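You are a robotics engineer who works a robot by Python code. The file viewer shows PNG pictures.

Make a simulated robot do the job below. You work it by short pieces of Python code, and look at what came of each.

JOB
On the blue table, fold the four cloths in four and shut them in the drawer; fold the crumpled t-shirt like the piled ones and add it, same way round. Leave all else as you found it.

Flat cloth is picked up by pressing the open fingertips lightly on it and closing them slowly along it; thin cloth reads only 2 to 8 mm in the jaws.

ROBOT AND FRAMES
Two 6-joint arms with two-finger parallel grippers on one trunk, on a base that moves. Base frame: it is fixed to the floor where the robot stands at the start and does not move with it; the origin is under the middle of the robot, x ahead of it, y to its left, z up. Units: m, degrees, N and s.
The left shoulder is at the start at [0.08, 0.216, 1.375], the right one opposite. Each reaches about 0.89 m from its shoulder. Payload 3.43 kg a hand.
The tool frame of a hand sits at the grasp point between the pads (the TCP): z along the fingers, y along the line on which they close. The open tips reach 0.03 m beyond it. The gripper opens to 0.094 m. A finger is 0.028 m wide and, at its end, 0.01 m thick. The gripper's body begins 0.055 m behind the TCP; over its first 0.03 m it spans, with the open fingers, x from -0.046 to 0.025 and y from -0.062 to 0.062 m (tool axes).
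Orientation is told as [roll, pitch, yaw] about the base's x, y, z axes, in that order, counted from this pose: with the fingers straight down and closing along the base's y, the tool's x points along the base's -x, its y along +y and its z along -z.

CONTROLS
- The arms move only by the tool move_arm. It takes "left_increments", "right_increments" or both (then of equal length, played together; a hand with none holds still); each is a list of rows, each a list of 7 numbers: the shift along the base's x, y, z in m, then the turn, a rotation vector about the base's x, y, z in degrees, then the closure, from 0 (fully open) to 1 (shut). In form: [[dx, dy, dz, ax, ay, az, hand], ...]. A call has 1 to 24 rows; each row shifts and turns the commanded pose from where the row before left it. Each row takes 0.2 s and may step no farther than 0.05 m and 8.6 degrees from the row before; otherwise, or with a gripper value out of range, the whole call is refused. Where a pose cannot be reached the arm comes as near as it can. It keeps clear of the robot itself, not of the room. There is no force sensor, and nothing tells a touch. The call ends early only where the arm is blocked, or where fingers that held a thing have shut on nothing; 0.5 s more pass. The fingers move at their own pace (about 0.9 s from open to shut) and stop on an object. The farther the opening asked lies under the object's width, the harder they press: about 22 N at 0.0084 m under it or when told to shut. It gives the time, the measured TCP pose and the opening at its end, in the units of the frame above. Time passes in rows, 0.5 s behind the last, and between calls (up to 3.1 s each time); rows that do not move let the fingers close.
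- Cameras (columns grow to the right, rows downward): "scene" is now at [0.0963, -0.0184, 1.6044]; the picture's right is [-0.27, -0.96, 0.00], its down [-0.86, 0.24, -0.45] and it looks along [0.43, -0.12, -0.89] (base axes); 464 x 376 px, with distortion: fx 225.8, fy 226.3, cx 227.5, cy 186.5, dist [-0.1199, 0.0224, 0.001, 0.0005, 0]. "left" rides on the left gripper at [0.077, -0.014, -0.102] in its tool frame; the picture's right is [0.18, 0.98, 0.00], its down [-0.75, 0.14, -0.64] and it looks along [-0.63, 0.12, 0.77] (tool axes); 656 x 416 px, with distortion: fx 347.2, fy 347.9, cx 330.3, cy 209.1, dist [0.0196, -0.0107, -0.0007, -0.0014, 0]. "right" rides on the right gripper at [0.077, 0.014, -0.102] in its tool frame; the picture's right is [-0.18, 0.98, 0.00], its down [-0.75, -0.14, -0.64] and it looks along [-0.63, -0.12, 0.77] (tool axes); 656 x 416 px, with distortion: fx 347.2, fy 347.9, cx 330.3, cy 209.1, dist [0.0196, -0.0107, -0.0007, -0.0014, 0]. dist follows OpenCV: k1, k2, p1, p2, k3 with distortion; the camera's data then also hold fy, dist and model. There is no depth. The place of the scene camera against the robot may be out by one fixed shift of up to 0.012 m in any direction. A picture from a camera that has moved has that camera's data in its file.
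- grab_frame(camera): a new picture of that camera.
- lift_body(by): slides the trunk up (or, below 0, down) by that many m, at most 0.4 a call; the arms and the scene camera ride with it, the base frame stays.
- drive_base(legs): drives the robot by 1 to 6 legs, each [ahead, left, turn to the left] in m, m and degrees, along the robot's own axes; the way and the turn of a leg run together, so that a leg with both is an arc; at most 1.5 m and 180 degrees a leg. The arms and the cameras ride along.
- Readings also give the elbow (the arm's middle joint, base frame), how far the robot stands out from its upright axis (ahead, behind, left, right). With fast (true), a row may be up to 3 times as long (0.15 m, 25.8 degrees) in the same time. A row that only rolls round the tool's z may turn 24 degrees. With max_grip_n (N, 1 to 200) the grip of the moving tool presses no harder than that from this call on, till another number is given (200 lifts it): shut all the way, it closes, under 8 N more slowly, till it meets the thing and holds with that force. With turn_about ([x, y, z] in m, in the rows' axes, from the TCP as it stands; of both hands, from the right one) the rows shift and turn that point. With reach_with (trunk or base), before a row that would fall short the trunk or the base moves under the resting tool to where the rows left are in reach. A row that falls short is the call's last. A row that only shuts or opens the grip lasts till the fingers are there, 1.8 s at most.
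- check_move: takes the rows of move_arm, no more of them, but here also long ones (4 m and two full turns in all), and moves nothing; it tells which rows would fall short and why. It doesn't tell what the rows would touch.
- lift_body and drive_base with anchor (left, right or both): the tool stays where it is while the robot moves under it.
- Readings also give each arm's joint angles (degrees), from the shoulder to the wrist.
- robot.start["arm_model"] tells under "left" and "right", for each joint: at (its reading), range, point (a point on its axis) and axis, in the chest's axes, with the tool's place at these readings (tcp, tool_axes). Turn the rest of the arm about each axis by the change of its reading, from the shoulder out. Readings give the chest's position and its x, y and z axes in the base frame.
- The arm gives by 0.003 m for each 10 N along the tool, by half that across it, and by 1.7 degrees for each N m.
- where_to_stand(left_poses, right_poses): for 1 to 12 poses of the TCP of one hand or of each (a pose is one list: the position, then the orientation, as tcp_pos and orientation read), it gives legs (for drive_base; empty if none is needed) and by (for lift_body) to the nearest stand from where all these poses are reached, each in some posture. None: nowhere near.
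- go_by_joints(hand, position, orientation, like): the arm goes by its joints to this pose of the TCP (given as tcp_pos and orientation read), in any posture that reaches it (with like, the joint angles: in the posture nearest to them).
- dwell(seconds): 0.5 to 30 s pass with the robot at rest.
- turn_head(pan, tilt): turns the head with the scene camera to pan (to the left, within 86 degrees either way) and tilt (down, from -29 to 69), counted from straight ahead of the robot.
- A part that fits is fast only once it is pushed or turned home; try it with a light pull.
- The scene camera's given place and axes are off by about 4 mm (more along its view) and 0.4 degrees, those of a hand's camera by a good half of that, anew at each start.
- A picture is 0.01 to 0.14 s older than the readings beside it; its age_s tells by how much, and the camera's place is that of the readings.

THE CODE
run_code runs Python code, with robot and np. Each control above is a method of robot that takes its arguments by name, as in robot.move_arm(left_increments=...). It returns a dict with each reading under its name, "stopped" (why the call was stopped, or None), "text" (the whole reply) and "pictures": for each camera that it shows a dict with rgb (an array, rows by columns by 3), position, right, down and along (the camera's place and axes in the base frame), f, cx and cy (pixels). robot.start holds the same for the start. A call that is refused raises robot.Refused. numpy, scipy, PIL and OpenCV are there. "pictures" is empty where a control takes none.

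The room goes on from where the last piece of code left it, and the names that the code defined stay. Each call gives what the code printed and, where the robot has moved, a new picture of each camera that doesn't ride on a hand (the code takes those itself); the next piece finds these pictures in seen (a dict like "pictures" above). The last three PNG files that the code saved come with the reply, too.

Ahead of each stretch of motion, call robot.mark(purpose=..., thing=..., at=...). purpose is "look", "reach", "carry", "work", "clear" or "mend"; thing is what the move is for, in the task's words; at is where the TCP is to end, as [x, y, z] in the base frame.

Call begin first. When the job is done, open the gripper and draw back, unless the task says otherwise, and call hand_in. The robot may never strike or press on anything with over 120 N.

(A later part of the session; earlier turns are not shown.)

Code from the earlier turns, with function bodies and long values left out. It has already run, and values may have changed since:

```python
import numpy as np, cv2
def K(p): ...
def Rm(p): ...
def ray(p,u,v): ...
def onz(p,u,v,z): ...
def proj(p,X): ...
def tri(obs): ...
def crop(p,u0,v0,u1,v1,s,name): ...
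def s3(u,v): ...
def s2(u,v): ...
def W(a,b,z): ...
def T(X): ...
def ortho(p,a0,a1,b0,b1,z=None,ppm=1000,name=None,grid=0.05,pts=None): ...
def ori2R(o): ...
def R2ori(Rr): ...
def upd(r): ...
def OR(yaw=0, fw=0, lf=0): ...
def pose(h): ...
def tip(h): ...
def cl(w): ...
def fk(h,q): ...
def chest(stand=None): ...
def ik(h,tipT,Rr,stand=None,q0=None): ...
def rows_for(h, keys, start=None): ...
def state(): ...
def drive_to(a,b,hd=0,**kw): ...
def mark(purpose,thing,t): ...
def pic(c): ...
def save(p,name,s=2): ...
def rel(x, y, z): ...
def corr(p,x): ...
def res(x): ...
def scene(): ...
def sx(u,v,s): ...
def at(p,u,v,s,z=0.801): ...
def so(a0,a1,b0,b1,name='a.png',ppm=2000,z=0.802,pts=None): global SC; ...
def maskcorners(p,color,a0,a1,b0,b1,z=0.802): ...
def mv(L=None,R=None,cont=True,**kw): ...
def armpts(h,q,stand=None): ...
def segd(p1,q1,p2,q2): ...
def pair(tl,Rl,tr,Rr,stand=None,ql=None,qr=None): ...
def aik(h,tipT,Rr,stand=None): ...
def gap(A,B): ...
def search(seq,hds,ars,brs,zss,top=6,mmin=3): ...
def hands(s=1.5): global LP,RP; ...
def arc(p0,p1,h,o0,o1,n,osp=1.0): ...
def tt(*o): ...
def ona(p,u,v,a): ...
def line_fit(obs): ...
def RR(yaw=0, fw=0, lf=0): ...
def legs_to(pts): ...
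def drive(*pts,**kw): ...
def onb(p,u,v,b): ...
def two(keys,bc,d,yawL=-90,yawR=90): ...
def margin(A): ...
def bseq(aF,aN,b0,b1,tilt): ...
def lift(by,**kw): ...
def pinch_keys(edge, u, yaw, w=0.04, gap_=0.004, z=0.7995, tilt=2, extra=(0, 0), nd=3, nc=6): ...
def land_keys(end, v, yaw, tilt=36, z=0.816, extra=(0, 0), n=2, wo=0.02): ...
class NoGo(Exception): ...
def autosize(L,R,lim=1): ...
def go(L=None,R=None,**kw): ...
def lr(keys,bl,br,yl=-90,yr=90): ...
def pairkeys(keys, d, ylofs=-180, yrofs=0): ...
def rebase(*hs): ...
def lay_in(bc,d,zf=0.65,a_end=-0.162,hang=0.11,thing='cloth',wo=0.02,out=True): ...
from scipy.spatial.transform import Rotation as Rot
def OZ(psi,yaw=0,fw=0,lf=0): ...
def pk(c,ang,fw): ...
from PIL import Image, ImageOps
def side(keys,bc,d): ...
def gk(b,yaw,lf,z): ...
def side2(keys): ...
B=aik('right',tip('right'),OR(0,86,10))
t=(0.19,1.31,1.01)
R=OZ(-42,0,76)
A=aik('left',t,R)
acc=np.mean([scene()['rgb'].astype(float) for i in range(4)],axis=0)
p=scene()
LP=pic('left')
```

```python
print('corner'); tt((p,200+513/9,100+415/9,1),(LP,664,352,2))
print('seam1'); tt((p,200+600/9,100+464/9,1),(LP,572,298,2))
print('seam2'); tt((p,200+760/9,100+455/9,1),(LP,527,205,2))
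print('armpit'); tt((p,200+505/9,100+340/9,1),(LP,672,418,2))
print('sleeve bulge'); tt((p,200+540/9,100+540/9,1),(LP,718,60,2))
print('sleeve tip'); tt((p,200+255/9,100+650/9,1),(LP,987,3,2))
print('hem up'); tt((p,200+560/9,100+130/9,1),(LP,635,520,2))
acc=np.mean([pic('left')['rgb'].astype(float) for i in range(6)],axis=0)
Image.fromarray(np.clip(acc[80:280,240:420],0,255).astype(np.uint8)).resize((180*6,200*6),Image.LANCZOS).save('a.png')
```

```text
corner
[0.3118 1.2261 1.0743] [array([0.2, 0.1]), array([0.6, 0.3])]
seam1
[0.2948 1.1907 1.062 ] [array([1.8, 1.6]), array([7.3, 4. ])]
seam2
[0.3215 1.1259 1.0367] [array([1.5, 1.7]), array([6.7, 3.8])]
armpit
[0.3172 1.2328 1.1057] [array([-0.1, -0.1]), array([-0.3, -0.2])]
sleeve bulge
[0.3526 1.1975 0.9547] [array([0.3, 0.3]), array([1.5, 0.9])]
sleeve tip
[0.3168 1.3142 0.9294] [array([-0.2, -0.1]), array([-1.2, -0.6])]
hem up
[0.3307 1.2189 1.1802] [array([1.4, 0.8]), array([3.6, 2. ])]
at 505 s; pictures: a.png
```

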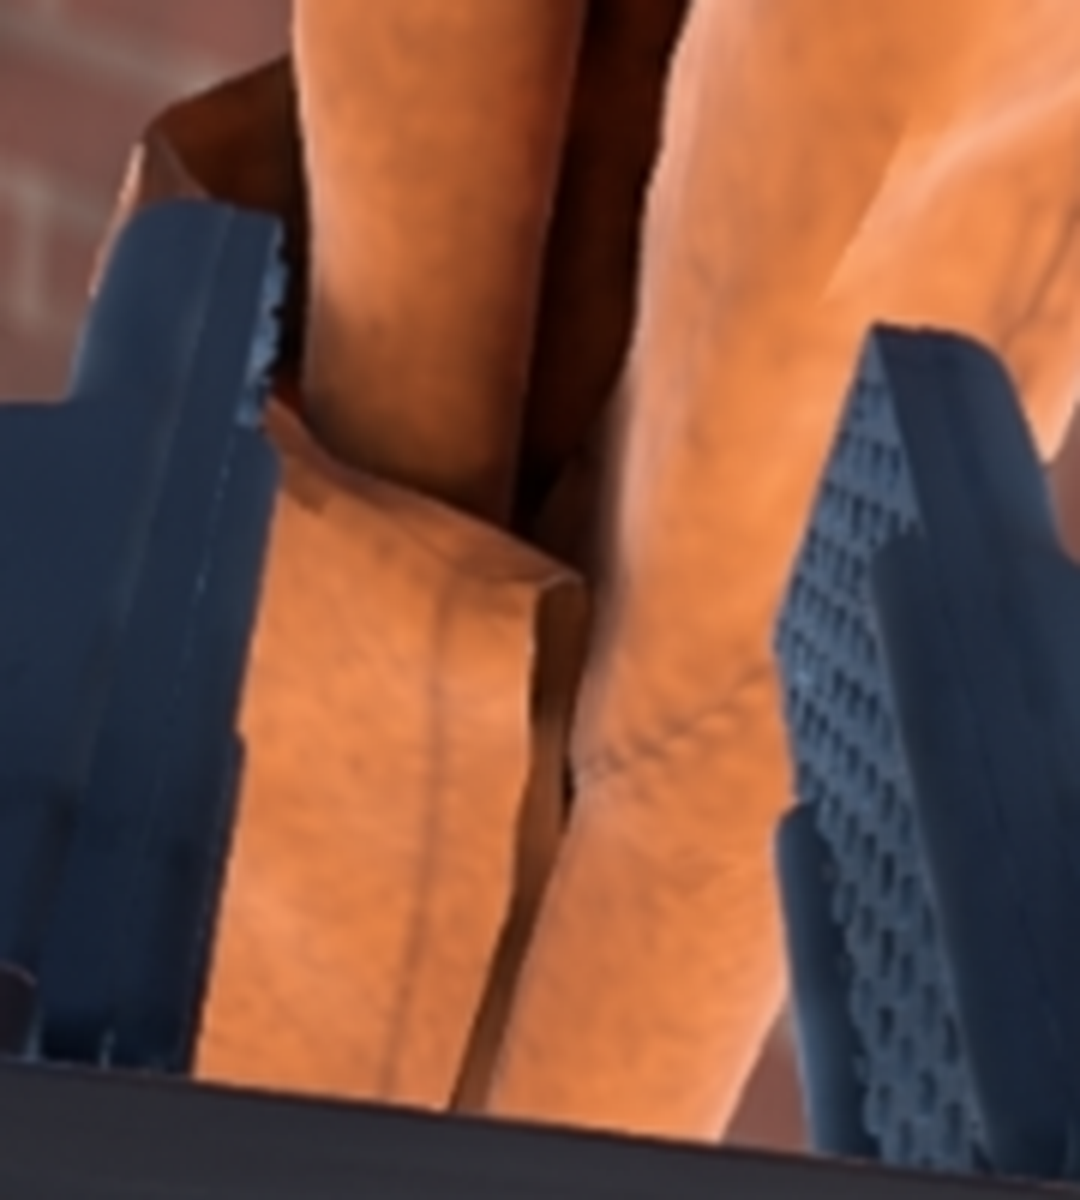

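```python
Rn=OZ(50,0,86,10)
B=aik('right',(0.33,1.20,1.45),Rn); print(np.round(B['q']),margin(B))
mark('work','t-shirt',(0.33,1.20,1.45))
go(R=[(8,(0.33,1.20,1.45),Rn,None)])
robot.dwell(seconds=0.8)
acc=np.mean([scene()['rgb'].astype(float) for i in range(4)],axis=0); p=scene()
Image.fromarray(acc[100:220,200:320].astype(np.uint8)).resize((120*9,120*9),Image.LANCZOS).save('s.png')
LP=pic('left'); save(LP,'a.png',2)
```

```text
[ 14.  51. 118.  71. -89.  -5.] 25.516986837544522
left tip [0.1901 1.3098 1.01  ] open 0.0399 q [-18.8, -20.3, 0.0, 127.5, 37.3, -38.8, -36.8] err mm [ 0.1 -0.2  0.1]
right tip [0.3283 1.2011 1.4499] open 0.0046 q [14.0, 50.6, 0.0, 118.0, 70.5, -89.7, -4.1] err mm [-1.7  1.1 -0.1]
robot [-0.271  1.319  1.362] hd -0.1 t 507.5
at 508 s; pictures: scene, s.png, a.png
```

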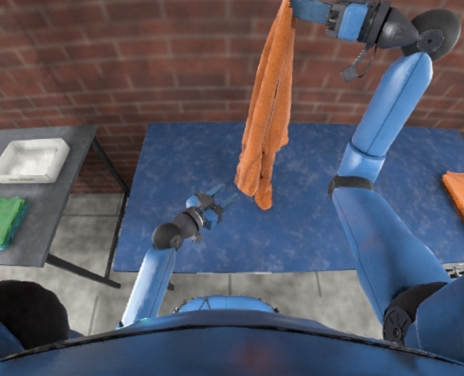

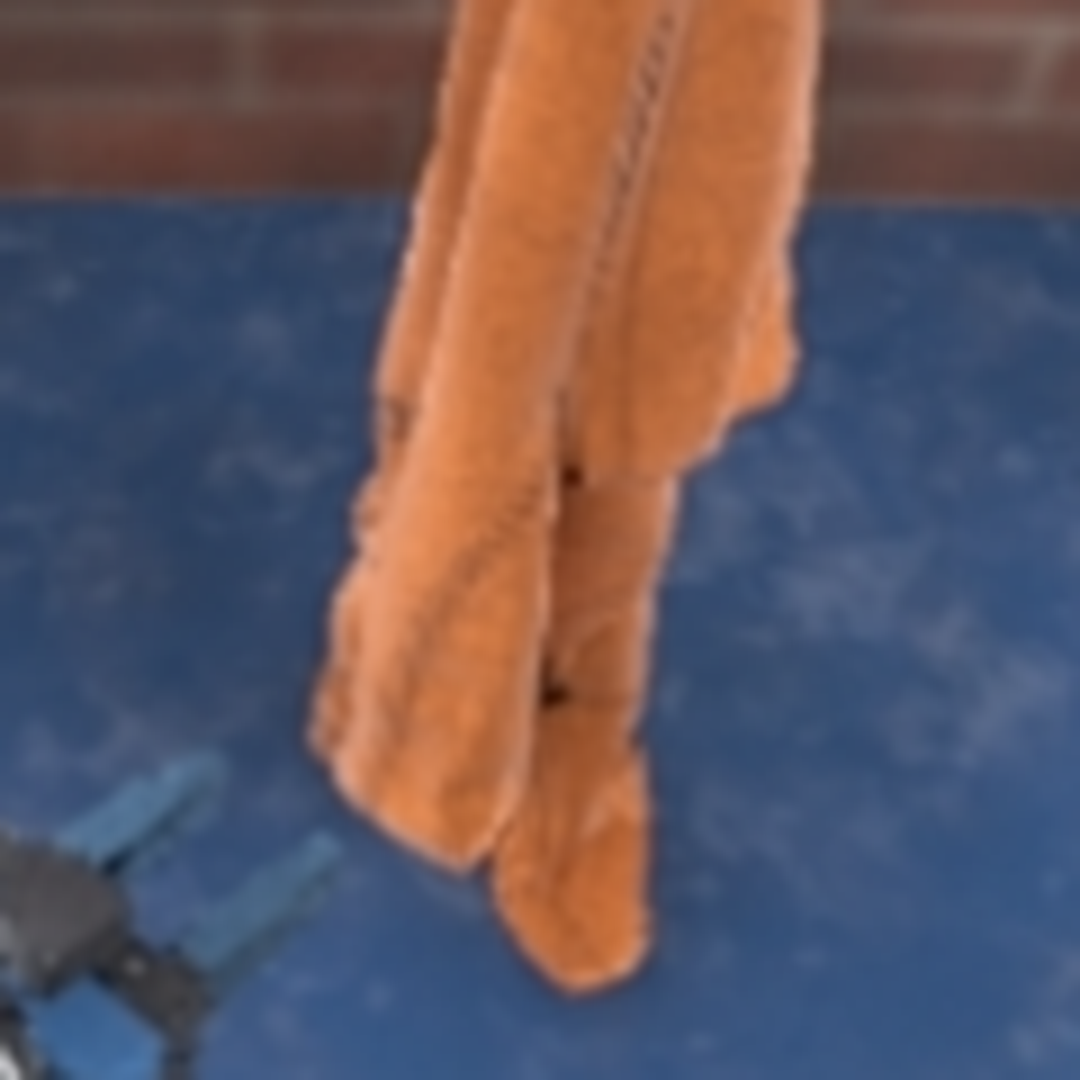

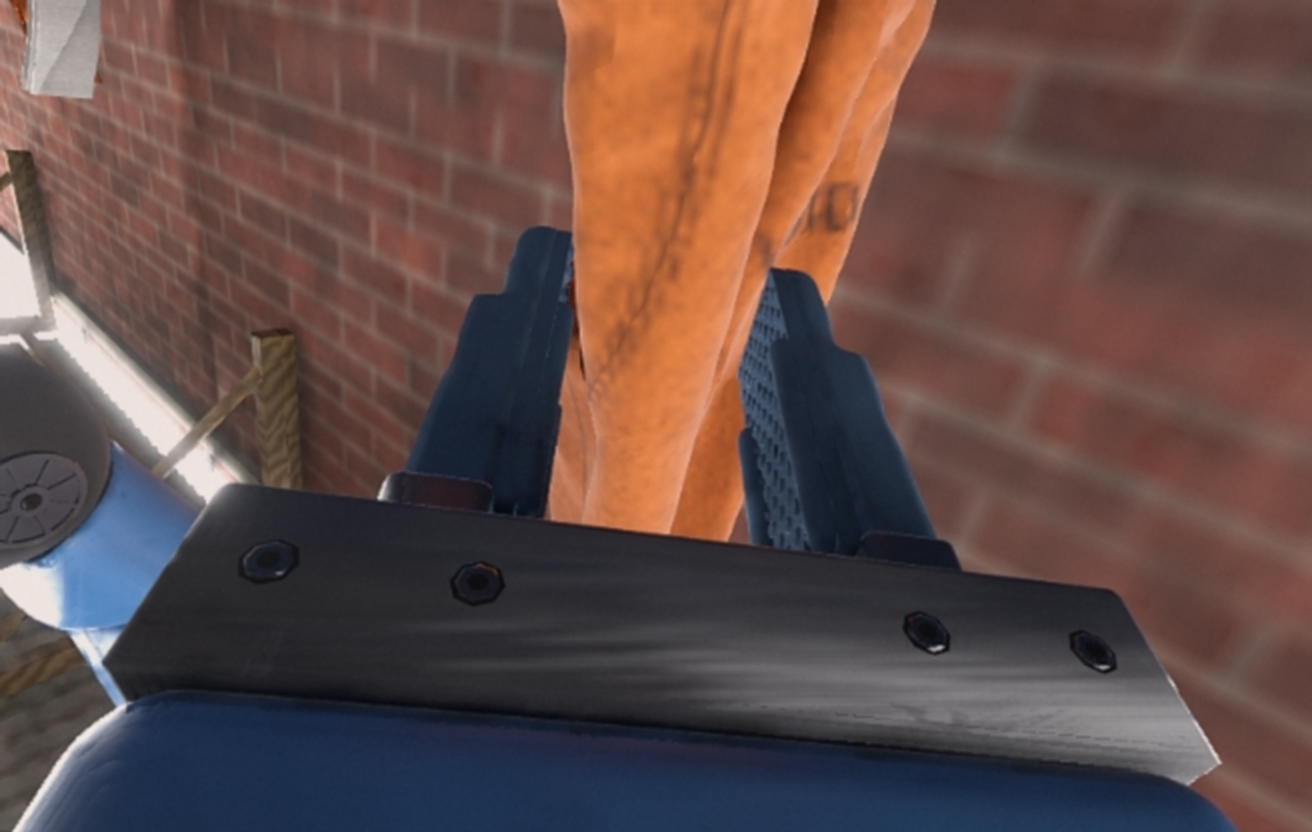

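```python
print(np.round(ona(p,200+585/9,100+470/9,0.29),3),np.round(ona(p,200+585/9,100+470/9,0.31),3))
B=aik('right',tip('right'),Rn)
for t in [(0.22,1.22,1.07),(0.31,1.19,1.08)]:
  for psi in (-5,-15,-25):
    for fw in (70,85):
        A=aik('left',t,OZ(psi,0,fw)); print(t,psi,fw,None if A is None else (np.round(A['q']),round(margin(A),1),round(gap(A,B),2)))
```

```text
[0.29  1.203 1.072] [0.31  1.198 1.049]
(0.22, 1.22, 1.07) -5 70 (array([-57.,   5., 119., -51., -73.,  43.]), np.float64(-1.0), np.float64(0.21))
(0.22, 1.22, 1.07) -5 85 (array([-59.,  -0., 113., -69., -60.,  59.]), np.float64(-2.8), np.float64(0.22))
(0.22, 1.22, 1.07) -15 70 (array([-52.,   1., 124., -39., -65.,  33.]), np.float64(3.6), np.float64(0.23))
(0.22, 1.22, 1.07) -15 85 (array([-54.,  -5., 118., -58., -48.,  51.]), np.float64(2.1), np.float64(0.23))
(0.22, 1.22, 1.07) -25 70 (array([-46.,  -2., 127., -24., -59.,  21.]), np.float64(9.7), np.float64(0.24))
(0.22, 1.22, 1.07) -25 85 (array([-47.,  -8., 121., -40., -36.,  37.]), np.float64(8.7), np.float64(0.25))
(0.31, 1.19, 1.08) -5 70 (array([-49.,  17., 105., -46., -67.,  40.]), np.float64(6.9), np.float64(0.18))
(0.31, 1.19, 1.08) -5 85 (array([-50.,  12., 100., -64., -52.,  57.]), np.float64(5.6), np.float64(0.19))
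(0.31, 1.19, 1.08) -15 70 (array([-45.,  13., 110., -33., -60.,  29.]), np.float64(11.1), np.float64(0.21))
(0.31, 1.19, 1.08) -15 85 (array([-46.,   8., 105., -51., -41.,  46.]), np.float64(10.2), np.float64(0.22))
(0.31, 1.19, 1.08) -25 70 (array([-40.,  11., 113., -17., -56.,  15.]), np.float64(16.2), np.float64(0.23))
(0.31, 1.19, 1.08) -25 85 (array([-40.,   6., 108., -29., -33.,  27.]), np.float64(15.7), np.float64(0.24))
at 508 s; pictures: none, as the robot has not moved
```

```python
mark('reach','t-shirt',(0.31,1.19,1.08))
go(L=[(5,(0.225,1.217,1.068),OZ(-16,0,78),cl(0.03))])
acc=np.mean([scene()['rgb'].astype(float) for i in range(4)],axis=0); p=scene()
Image.fromarray(acc[110:200,220:310].astype(np.uint8)).resize((90*12,90*12),Image.LANCZOS).save('s.png')
LP=pic('left'); save(LP,'a.png',2)
```

```text
left tip [0.2245 1.2175 1.0678] open 0.029 q [-52.6, -2.1, 0.0, 120.6, -46.5, -54.0, 40.5] err mm [-0.5  0.3 -0.1]
right tip [0.3286 1.2016 1.4503] open 0.0046 q [14.0, 50.7, 0.0, 117.8, 70.5, -89.7, -4.2] err mm [-1.3  1.6  0.4]
robot [-0.271  1.32   1.362] hd -0.1 t 510.1
at 511 s; pictures: scene, s.png, a.png
```

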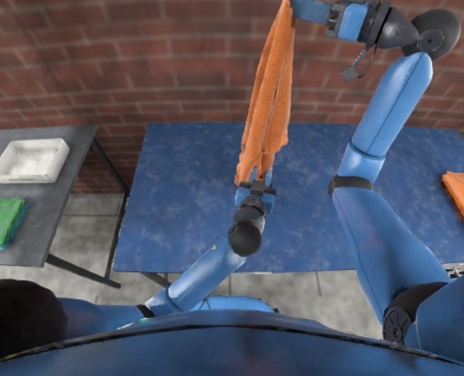

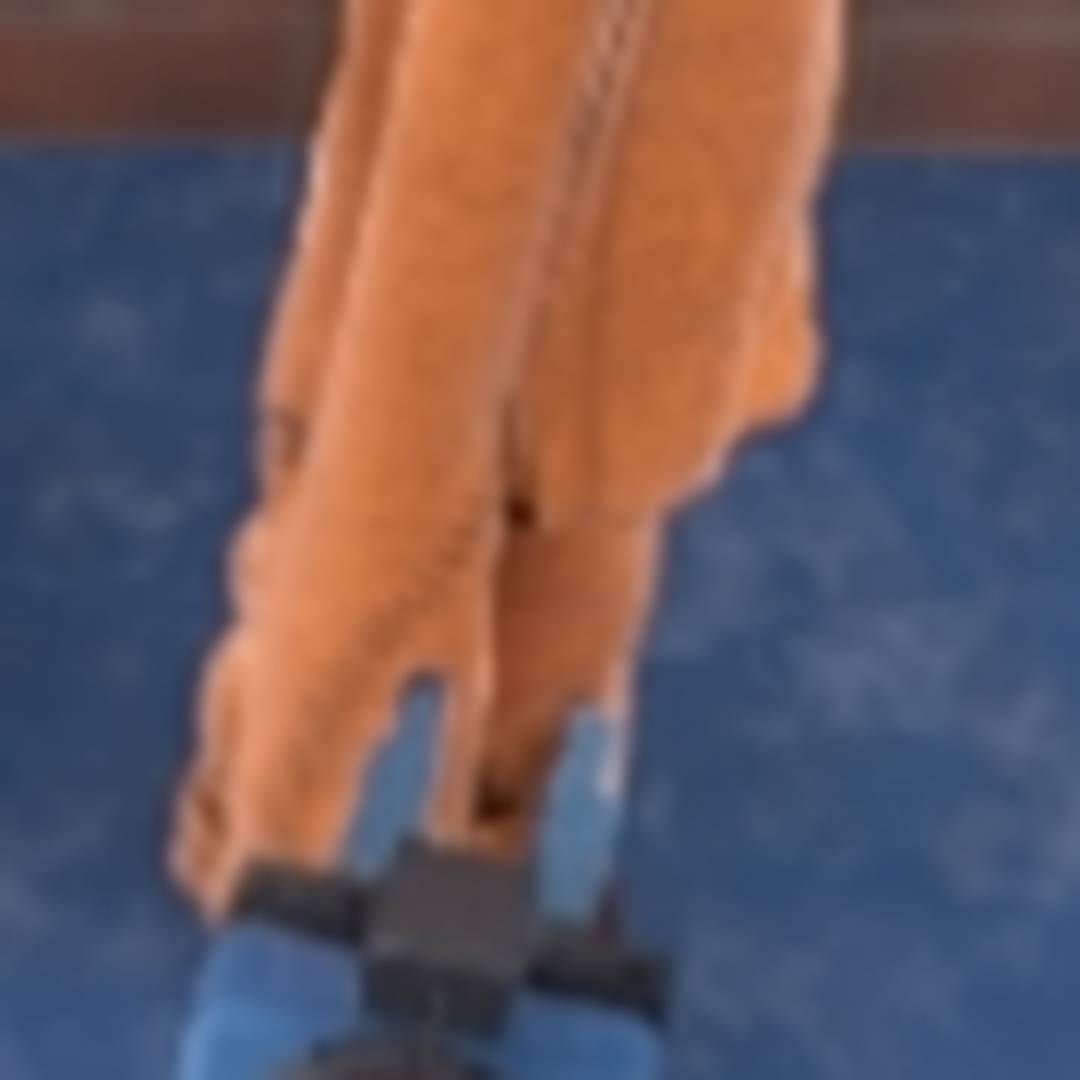

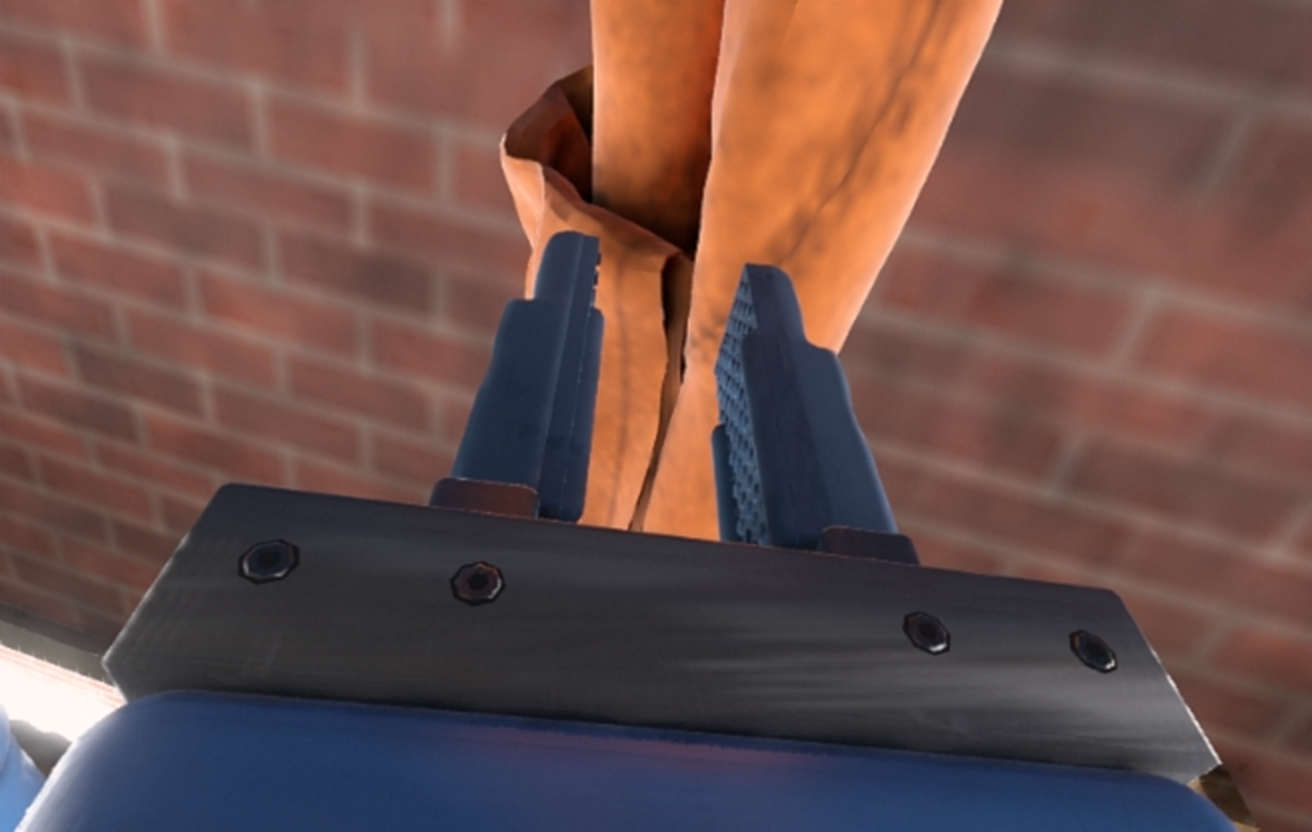

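```python
print('corner'); tt((p,220+540/12,110+527/12,1),(LP,672,257,2))
print('stitch'); tt((p,220+600/12,110+520/12,1),(LP,620,245,2))
print('seam1'); tt((p,220+700/12,110+490/12,1),(LP,545,165,2))
print('seam2'); tt((p,220+815/12,110+390/12,1),(LP,503,143,2))
print('armpit'); tt((p,220+490/12,110+510/12,1),(LP,690,350,2))
print('sleeve seam'); tt((p,220+330/12,110+680/12,1),(LP,845,170,2))
acc=np.mean([pic('left')['rgb'].astype(float) for i in range(6)],axis=0)
Image.fromarray(np.clip(acc[30:230,230:410]*1.1,0,255).astype(np.uint8)).resize((180*6,200*6),Image.LANCZOS).save('a.png')
```

```text
corner
[0.2828 1.2049 1.0726] [array([-0.3, -0. ]), array([-1.7, -0.2])]
stitch
[0.2847 1.1888 1.0732] [array([-0.1, -0. ]), array([-0.6, -0.1])]
seam1
[0.3069 1.156  1.0592] [array([0.4, 0.1]), array([2.1, 0.4])]
seam2
[0.3425 1.1224 1.0611] [array([-0.2, -0.1]), array([-1. , -0.2])]
armpit
[0.2694 1.2196 1.0941] [array([0.3, 0. ]), array([1.5, 0.2])]
sleeve seam
[0.2614 1.2511 1.0366] [array([ 1.3, -0.1]), array([8.7, 0.7])]
at 511 s; pictures: a.png
```

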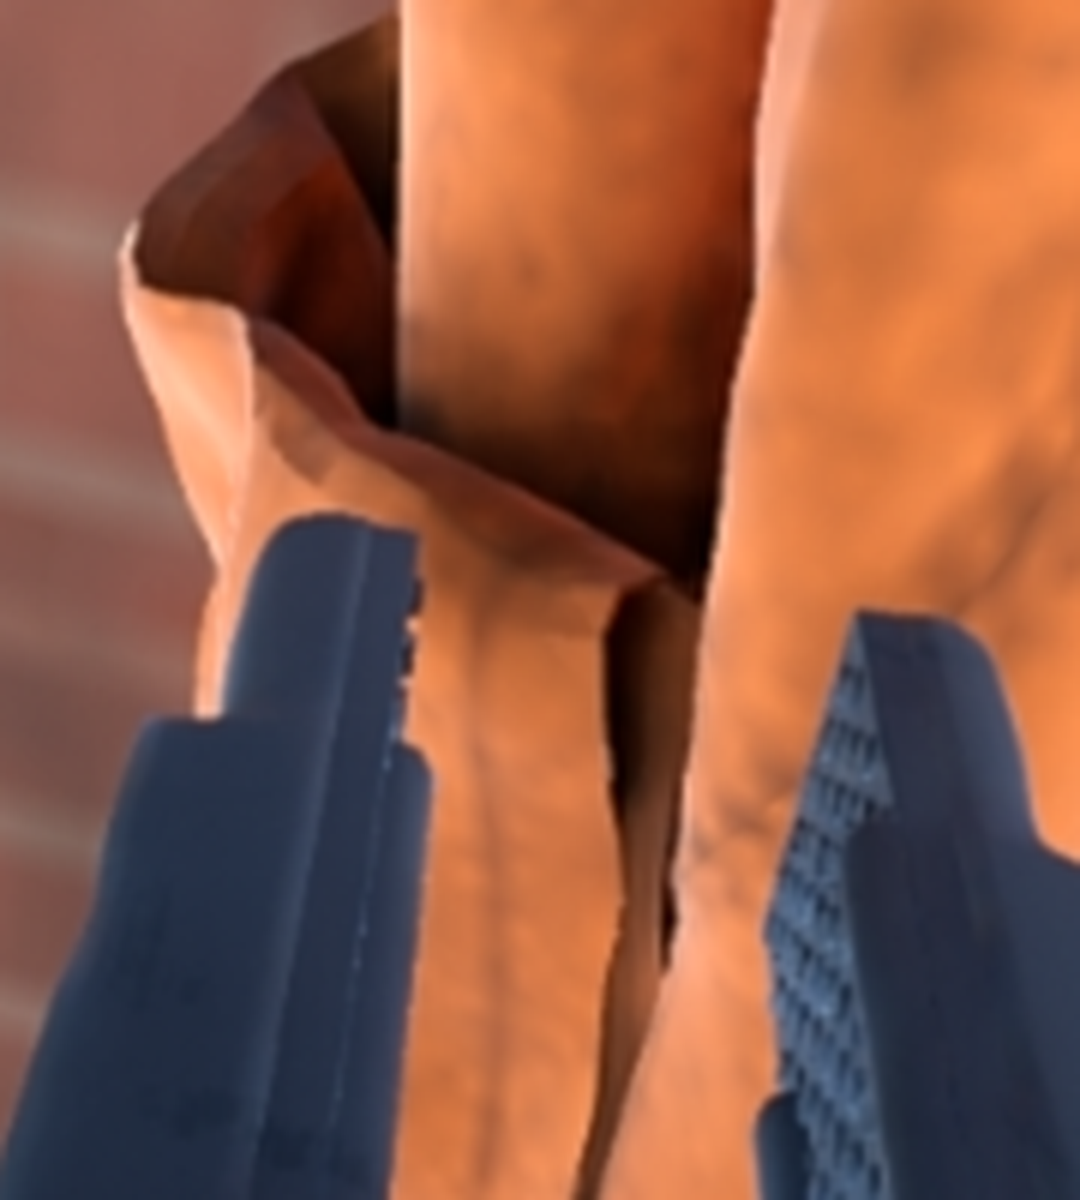

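```python
B=aik('right',tip('right'),Rn)
for t in [(0.232,1.203,1.025),(0.296,1.194,1.089)]:
  for psi in (0,-8,-15):
    for yaw in (-90,90):
        A=aik('left',t,OZ(psi,yaw,135)); print(t,psi,yaw,None if A is None else (np.round(A['q']),round(margin(A),1),round(gap(A,B),2),np.round(T(A['wr']),2),np.round(T(A['el']),2)))
for h in ('left','right'): print([ (np.round(j['range'])) for j in robot.start['arm_model'][h]['joints']] if 'joints' in robot.start['arm_model'][h] else robot.start['arm_model'][h].keys())
```

```text
(0.232, 1.203, 1.025) 0 -90 (array([ -52.,   18.,   46., -146.,  -85.,   44.]), np.float64(3.8), np.float64(0.27), array([0.07, 1.2 , 0.86]), array([-0.1 ,  1.42,  1.03]))
(0.232, 1.203, 1.025) 0 90 (array([ -52.,   18.,   46., -146.,  -85., -136.]), np.float64(3.8), np.float64(0.27), array([0.07, 1.2 , 0.86]), array([-0.1 ,  1.42,  1.03]))
(0.232, 1.203, 1.025) -8 -90 (array([ -50.,   15.,   52., -151.,  -79.,   51.]), np.float64(6.0), np.float64(0.27), array([0.07, 1.23, 0.86]), array([-0.11,  1.44,  1.02]))
(0.232, 1.203, 1.025) -8 90 (array([ -50.,   15.,   52., -151.,  -79., -129.]), np.float64(6.0), np.float64(0.27), array([0.07, 1.23, 0.86]), array([-0.11,  1.44,  1.02]))
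(0.232, 1.203, 1.025) -15 -90 (array([ -48.,   12.,   55., -157.,  -74.,   59.]), np.float64(8.3), np.float64(0.28), array([0.07, 1.25, 0.86]), array([-0.12,  1.45,  1.02]))
(0.232, 1.203, 1.025) -15 90 (array([ -48.,   12.,   55., -157.,  -74., -121.]), np.float64(8.3), np.float64(0.28), array([0.07, 1.25, 0.86]), array([-0.12,  1.45,  1.02]))
(0.296, 1.194, 1.089) 0 -90 (array([ -47.,   22.,   53., -147.,  -73.,   43.]), np.float64(9.4), np.float64(0.23), array([0.13, 1.19, 0.92]), array([-0.07,  1.41,  1.04]))
(0.296, 1.194, 1.089) 0 90 (array([ -47.,   22.,   53., -147.,  -73., -137.]), np.float64(9.4), np.float64(0.23), array([0.13, 1.19, 0.92]), array([-0.07,  1.41,  1.04]))
(0.296, 1.194, 1.089) -8 -90 (array([ -44.,   19.,   58., -153.,  -67.,   51.]), np.float64(11.5), np.float64(0.24), array([0.13, 1.22, 0.92]), array([-0.08,  1.43,  1.03]))
(0.296, 1.194, 1.089) -8 90 (array([ -44.,   19.,   58., -153.,  -67., -129.]), np.float64(11.5), np.float64(0.24), array([0.13, 1.22, 0.92]), array([-0.08,  1.43,  1.03]))
(0.296, 1.194, 1.089) -15 -90 (array([ -42.,   17.,   61., -158.,  -62.,   59.]), np.float64(13.7), np.float64(0.25), array([0.14, 1.24, 0.92]), array([-0.09,  1.44,  1.03]))
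(0.296, 1.194, 1.089) -15 90 (array([ -42.,   17.,   61., -158.,  -62., -121.]), np.float64(13.7), np.float64(0.25), array([0.14, 1.24, 0.92]), array([-0.09,  1.44,  1.03]))
dict_keys(['at', 'range', 'point', 'axis', 'slides', 'tcp', 'tool_axes'])
dict_keys(['at', 'range', 'point', 'axis', 'slides', 'tcp', 'tool_axes'])
at 511 s; pictures: none, as the robot has not moved
```

```python
print(np.round(robot.start['arm_model']['left']['range']))
go(L=[(5,(0.222,1.208,1.055),OZ(-12,-45,104),None),(5,(0.238,1.20,1.048),OZ(-8,-90,129),None),(2,(0.262,1.197,1.054),OZ(-8,-90,130),None)])
acc=np.mean([scene()['rgb'].astype(float) for i in range(4)],axis=0); p=scene()
Image.fromarray(acc[110:200,220:310].astype(np.uint8)).resize((90*12,90*12),Image.LANCZOS).save('s.png')
LP=pic('left'); save(LP,'a.png',2)
```

```text
[[-107.  107.]
 [ -66.  124.]
 [   0.    0.]
 [   2.  147.]
 [-164.  164.]
 [-115.  115.]
 [-172.  172.]]
left tip [0.2623 1.1968 1.0538] open 0.029 q [-48.5, 12.9, 0.0, 62.7, -147.1, -66.2, 46.3] err mm [ 0.4 -0.1 -0.2]
right tip [0.3293 1.2004 1.45  ] open 0.0046 q [14.0, 50.7, 0.0, 117.8, 70.5, -89.7, -4.2] err mm [-0.7  0.4  0. ]
robot [-0.27   1.319  1.362] hd -0.1 t 514.7
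at 515 s; pictures: scene, s.png, a.png
```

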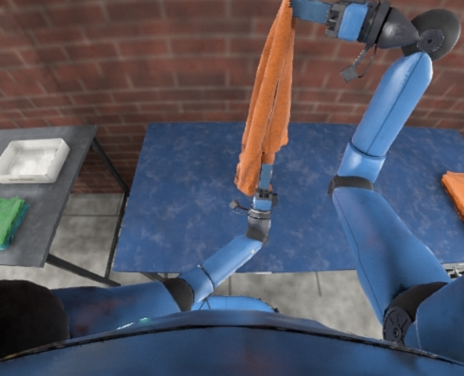

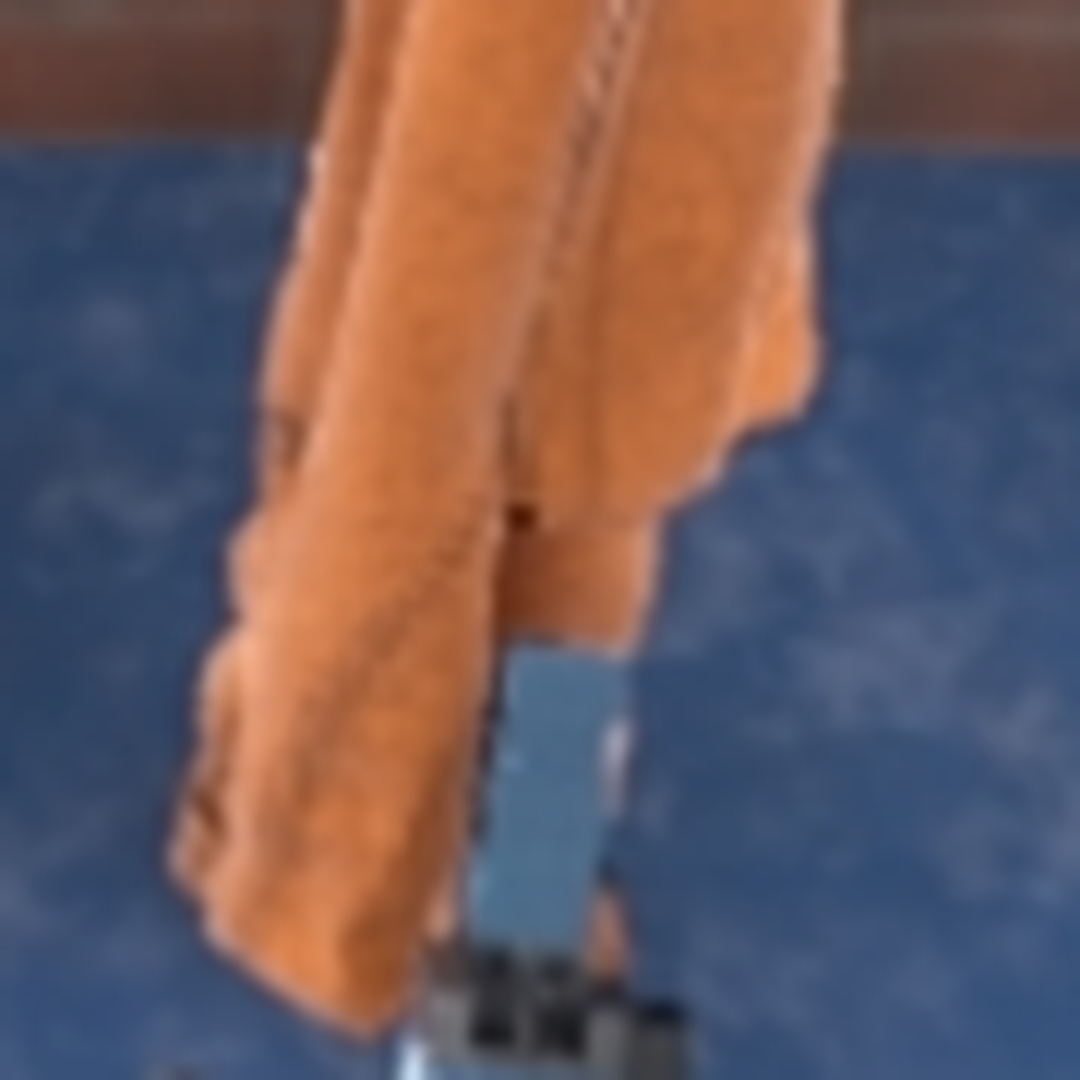

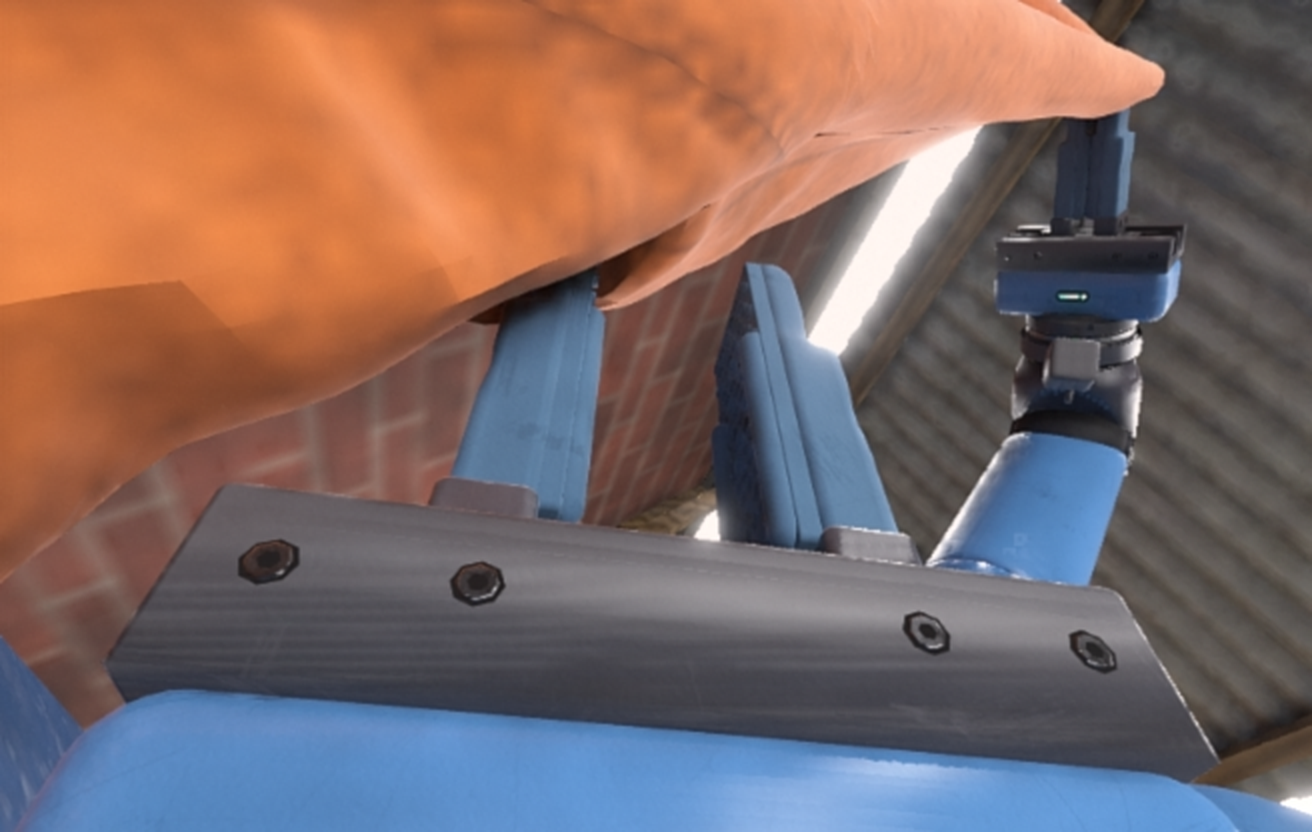

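```python
go(L=[(3,(0.301,1.192,1.088),None,None),(5,(0.302,1.192,1.089),None,1.0)])
acc=np.mean([scene()['rgb'].astype(float) for i in range(4)],axis=0); p=scene()
Image.fromarray(acc[110:200,220:310].astype(np.uint8)).resize((90*12,90*12),Image.LANCZOS).save('s.png')
LP=pic('left'); save(LP,'a.png',2)
```

```text
left tip [0.3021 1.1917 1.0888] open 0.0032 q [-45.2, 16.6, 0.0, 64.2, -147.7, -60.0, 46.4] err mm [ 0.1 -0.2 -0.2]
right tip [0.3289 1.2006 1.4501] open 0.0046 q [14.0, 50.7, 0.0, 117.8, 70.5, -89.7, -4.2] err mm [-1.1  0.6  0.2]
robot [-0.271  1.319  1.362] hd -0.1 t 518.1
at 518 s; pictures: scene, s.png, a.png
```

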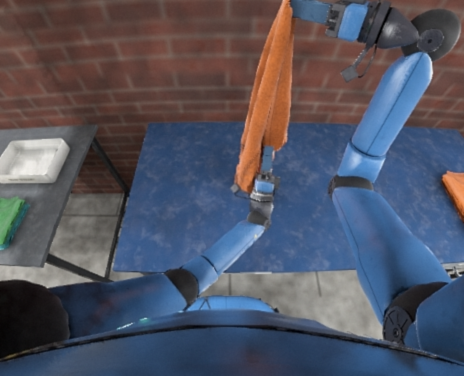

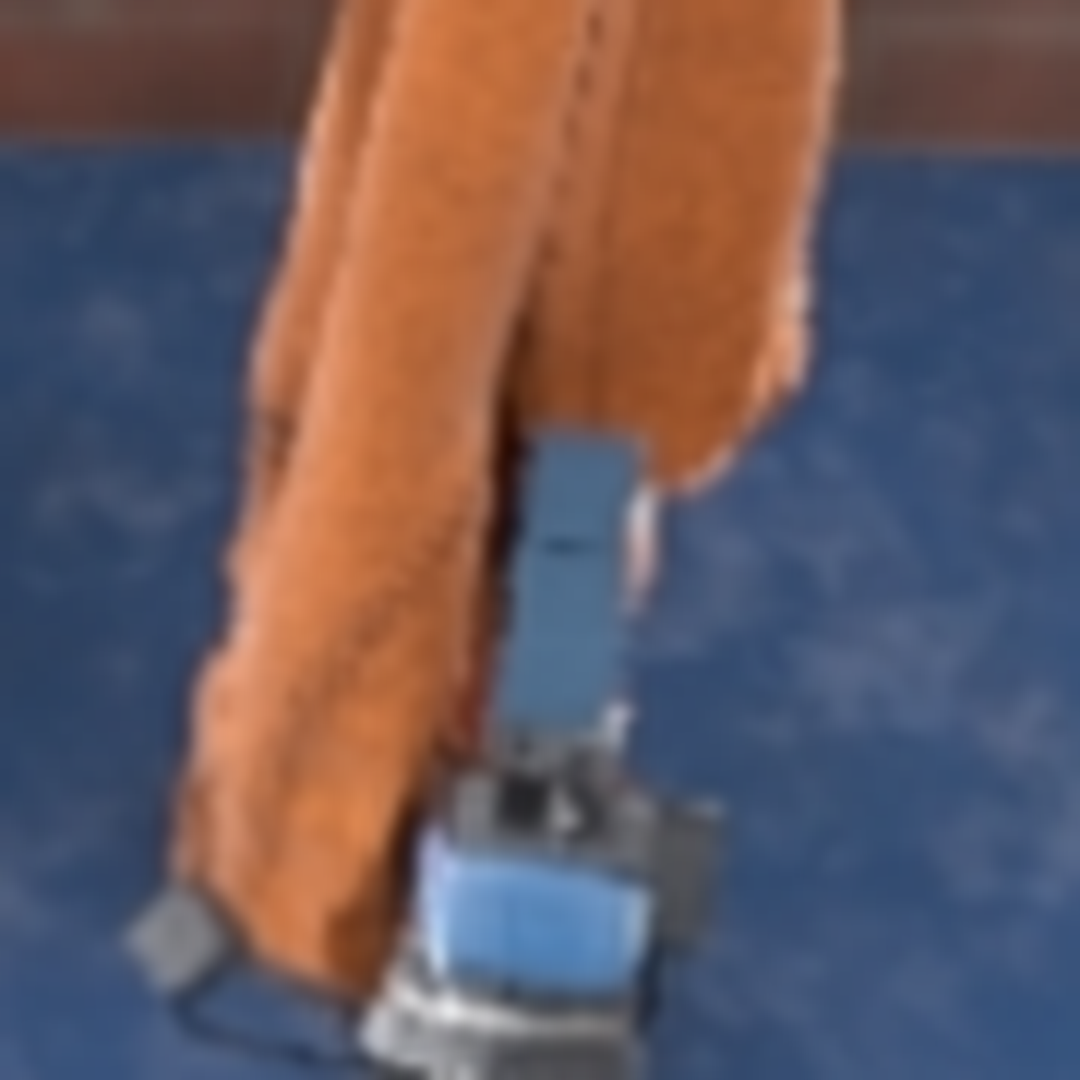

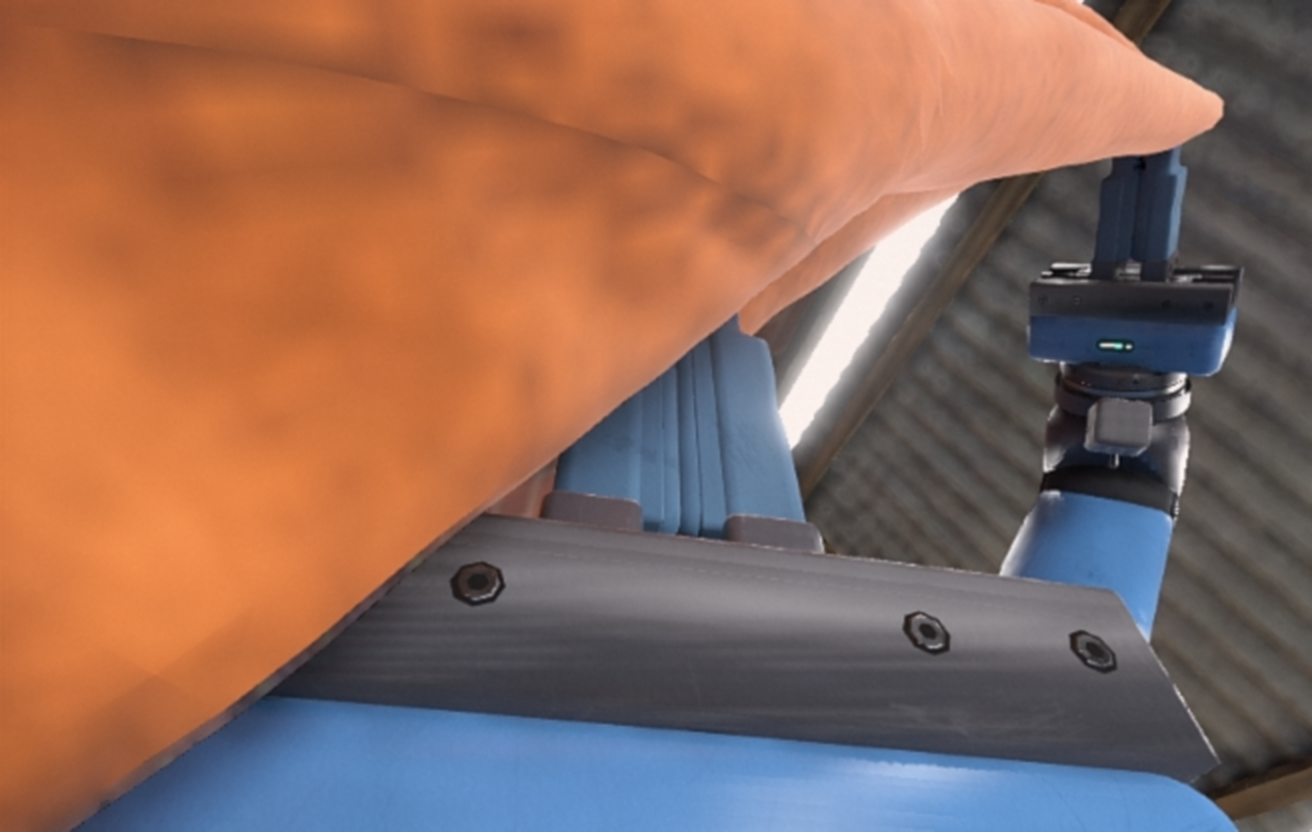

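```python
def qv(v):
    v=np.radians(np.array(v,float)); t=np.linalg.norm(v)
    return np.array([np.cos(t/2),*(v/t*np.sin(t/2) if t>0 else v)])
def qm(*qs):
    r=qs[0]
    for q in qs[1:]:
        r=np.array([r[0]*q[0]-r[1:]@q[1:],*(r[0]*q[1:]+q[0]*r[1:]+np.cross(r[1:],q[1:]))])
    return r
def qi(q): return q*np.array([1,-1,-1,-1])
def qM(q): return Rot.from_quat([*q[1:],q[0]]).as_matrix()
q0=qv((0,180,0))
def qh(psi,yaw,fw,lf=0): return qm(qv((0,0,psi)),qv((lf,-fw,0)),qv((0,0,yaw)),q0)
HDm=Rot.from_euler('z',-15.3,degrees=True).as_matrix()
print(np.abs(HDm@qM(qh(20,50,40,-25))-OZ(20,50,40,-25)).max())
def tw(qhand,qbody): return np.degrees(2*np.arccos(np.clip(qm(qi(qhand),qbody)[0],-1,1)))
# left corner: body frame = hand frame bent so that the hem (tool z) points straight up
bL=qh(0,-90,180)
bLh=qm(qv((90,0,0)),bL); bLl=qm(qv((0,-90,0)),bLh)
# right corner: diagonal = -x, bent over the tips (-x -> +z -> +x)
bR=qm(qh(57,0,86),qv((0,176,0)))
print(np.round(qM(bR),2))
bRh=qm(qv((45,0,0)),qv((0,0,-237)),bR); bRl=qm(qv((0,-90,0)),bRh)
print(np.round(qM(bRh),2))
for nm,bh,bl_,lfs in (('L',bLh,bLl,-30),('R',bRh,bRl,30)):
    for yaw in range(-225,226,45):
        print(nm,yaw,'hang',round(tw(qh(0,yaw,85,0),bh)),round(tw(qh(lfs,yaw,85,0),bh)),'lay',round(tw(qh(0,yaw,25,0),bl_)),round(tw(qh(0,yaw,10,lfs),bl_)))
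```

```text
4.440892098500626e-16
[[-0.   -0.84 -0.54]
 [-0.    0.54 -0.84]
 [ 1.    0.   -0.  ]]
[[ 0.   -0.    1.  ]
 [-0.71 -0.71  0.  ]
 [ 0.71 -0.71 -0.  ]]
L -225 hang 97 72 lay 132 135
L -180 hang 90 60 lay 162 173
L -135 hang 100 75 lay 194 212
L -90 hang 123 107 lay 225 249
L -45 hang 152 144 lay 251 281
L 0 hang 184 182 lay 267 299
L 45 hang 215 221 lay 268 290
L 90 hang 243 258 lay 253 262
L 135 hang 263 288 lay 228 225
L 180 hang 270 300 lay 198 187
L 225 hang 260 285 lay 166 148
R -225 hang 5 30 lay 155 170
R -180 hang 45 55 lay 157 159
R -135 hang 90 95 lay 162 152
R -90 hang 135 138 lay 170 148
R -45 hang 180 181 lay 180 150
R 0 hang 225 225 lay 190 156
R 45 hang 270 267 lay 198 166
R 90 hang 315 307 lay 203 178
R 135 hang 355 330 lay 205 190
R 180 hang 315 305 lay 203 201
R 225 hang 270 265 lay 198 208
at 518 s; pictures: none, as the robot has not moved
```

```python
KL=[((0.245,1.215,1.125),OZ(-8,-95,104)),((0.26,1.34,1.22),OZ(-2,-115,80)),((0.32,1.47,1.42),OZ(-6,-140,84)),((0.33,1.51,1.58),OZ(-10,-152,95))]
KR=[((0.33,1.19,1.47),OZ(38,-32,86,8)),((0.34,1.16,1.52),OZ(24,-78,88,5)),((0.34,1.14,1.56),OZ(14,-120,92)),((0.33,1.13,1.58),OZ(10,-150,95))]
for l,r in zip(KL,KR):
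    A=aik('left',*l);B=aik('right',*r); print(np.round(A['q']),round(margin(A),1),np.round(B['q']),round(margin(B),1),round(gap(A,B),2))
print(robot.start['arm_model']['left']['slides'])
```

```text
[-54.   1. 108. -91. -44. -18.] 2.2 [ 12.  52. 126.  55. -92.  35.] 21.4 0.21
[-40.   9. 140. -39. -75. -95.] 7.0 [  9.  59. 128.  37. -98.  86.] 17.3 0.3
[  -8.   44.  142.   -2. -102. -140.] 4.7 [   4.   64.  130.   18. -101.  124.] 14.4 0.38
[   3.   65.  131.   13. -101. -148.] 14.0 [   3.   65.  131.   13. -101.  154.] 14.1 0.41
[False, False, False, False, False, False, False]
at 518 s; pictures: none, as the robot has not moved
```

```python
mark('work','t-shirt',(0.33,1.51,1.58))
go(L=[(5,*KL[0],None),(6,*KL[1],None),(6,*KL[2],None),(5,*KL[3],None)],R=[(5,*KR[0],None),(6,*KR[1],None),(6,*KR[2],None),(5,*KR[3],None)])
upd(robot.turn_head(pan=0,tilt=36))
p=scene(); save(p,'s.png',3)
hands(1.5)
```

```text
left tip [0.3296 1.5095 1.58  ] open 0.0032 q [3.3, 65.4, 0.0, 131.2, 13.6, -101.1, -148.2] err mm [-0.3 -0.4  0. ]
right tip [0.3287 1.1305 1.5802] open 0.0042 q [2.4, 65.4, 0.0, 131.3, 12.6, -101.2, 153.5] err mm [-1.3  0.6  0.2]
robot [-0.271  1.319  1.362] hd -0.1 t 523.7
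at 526 s; pictures: scene, s.png, a.png, b.png
```

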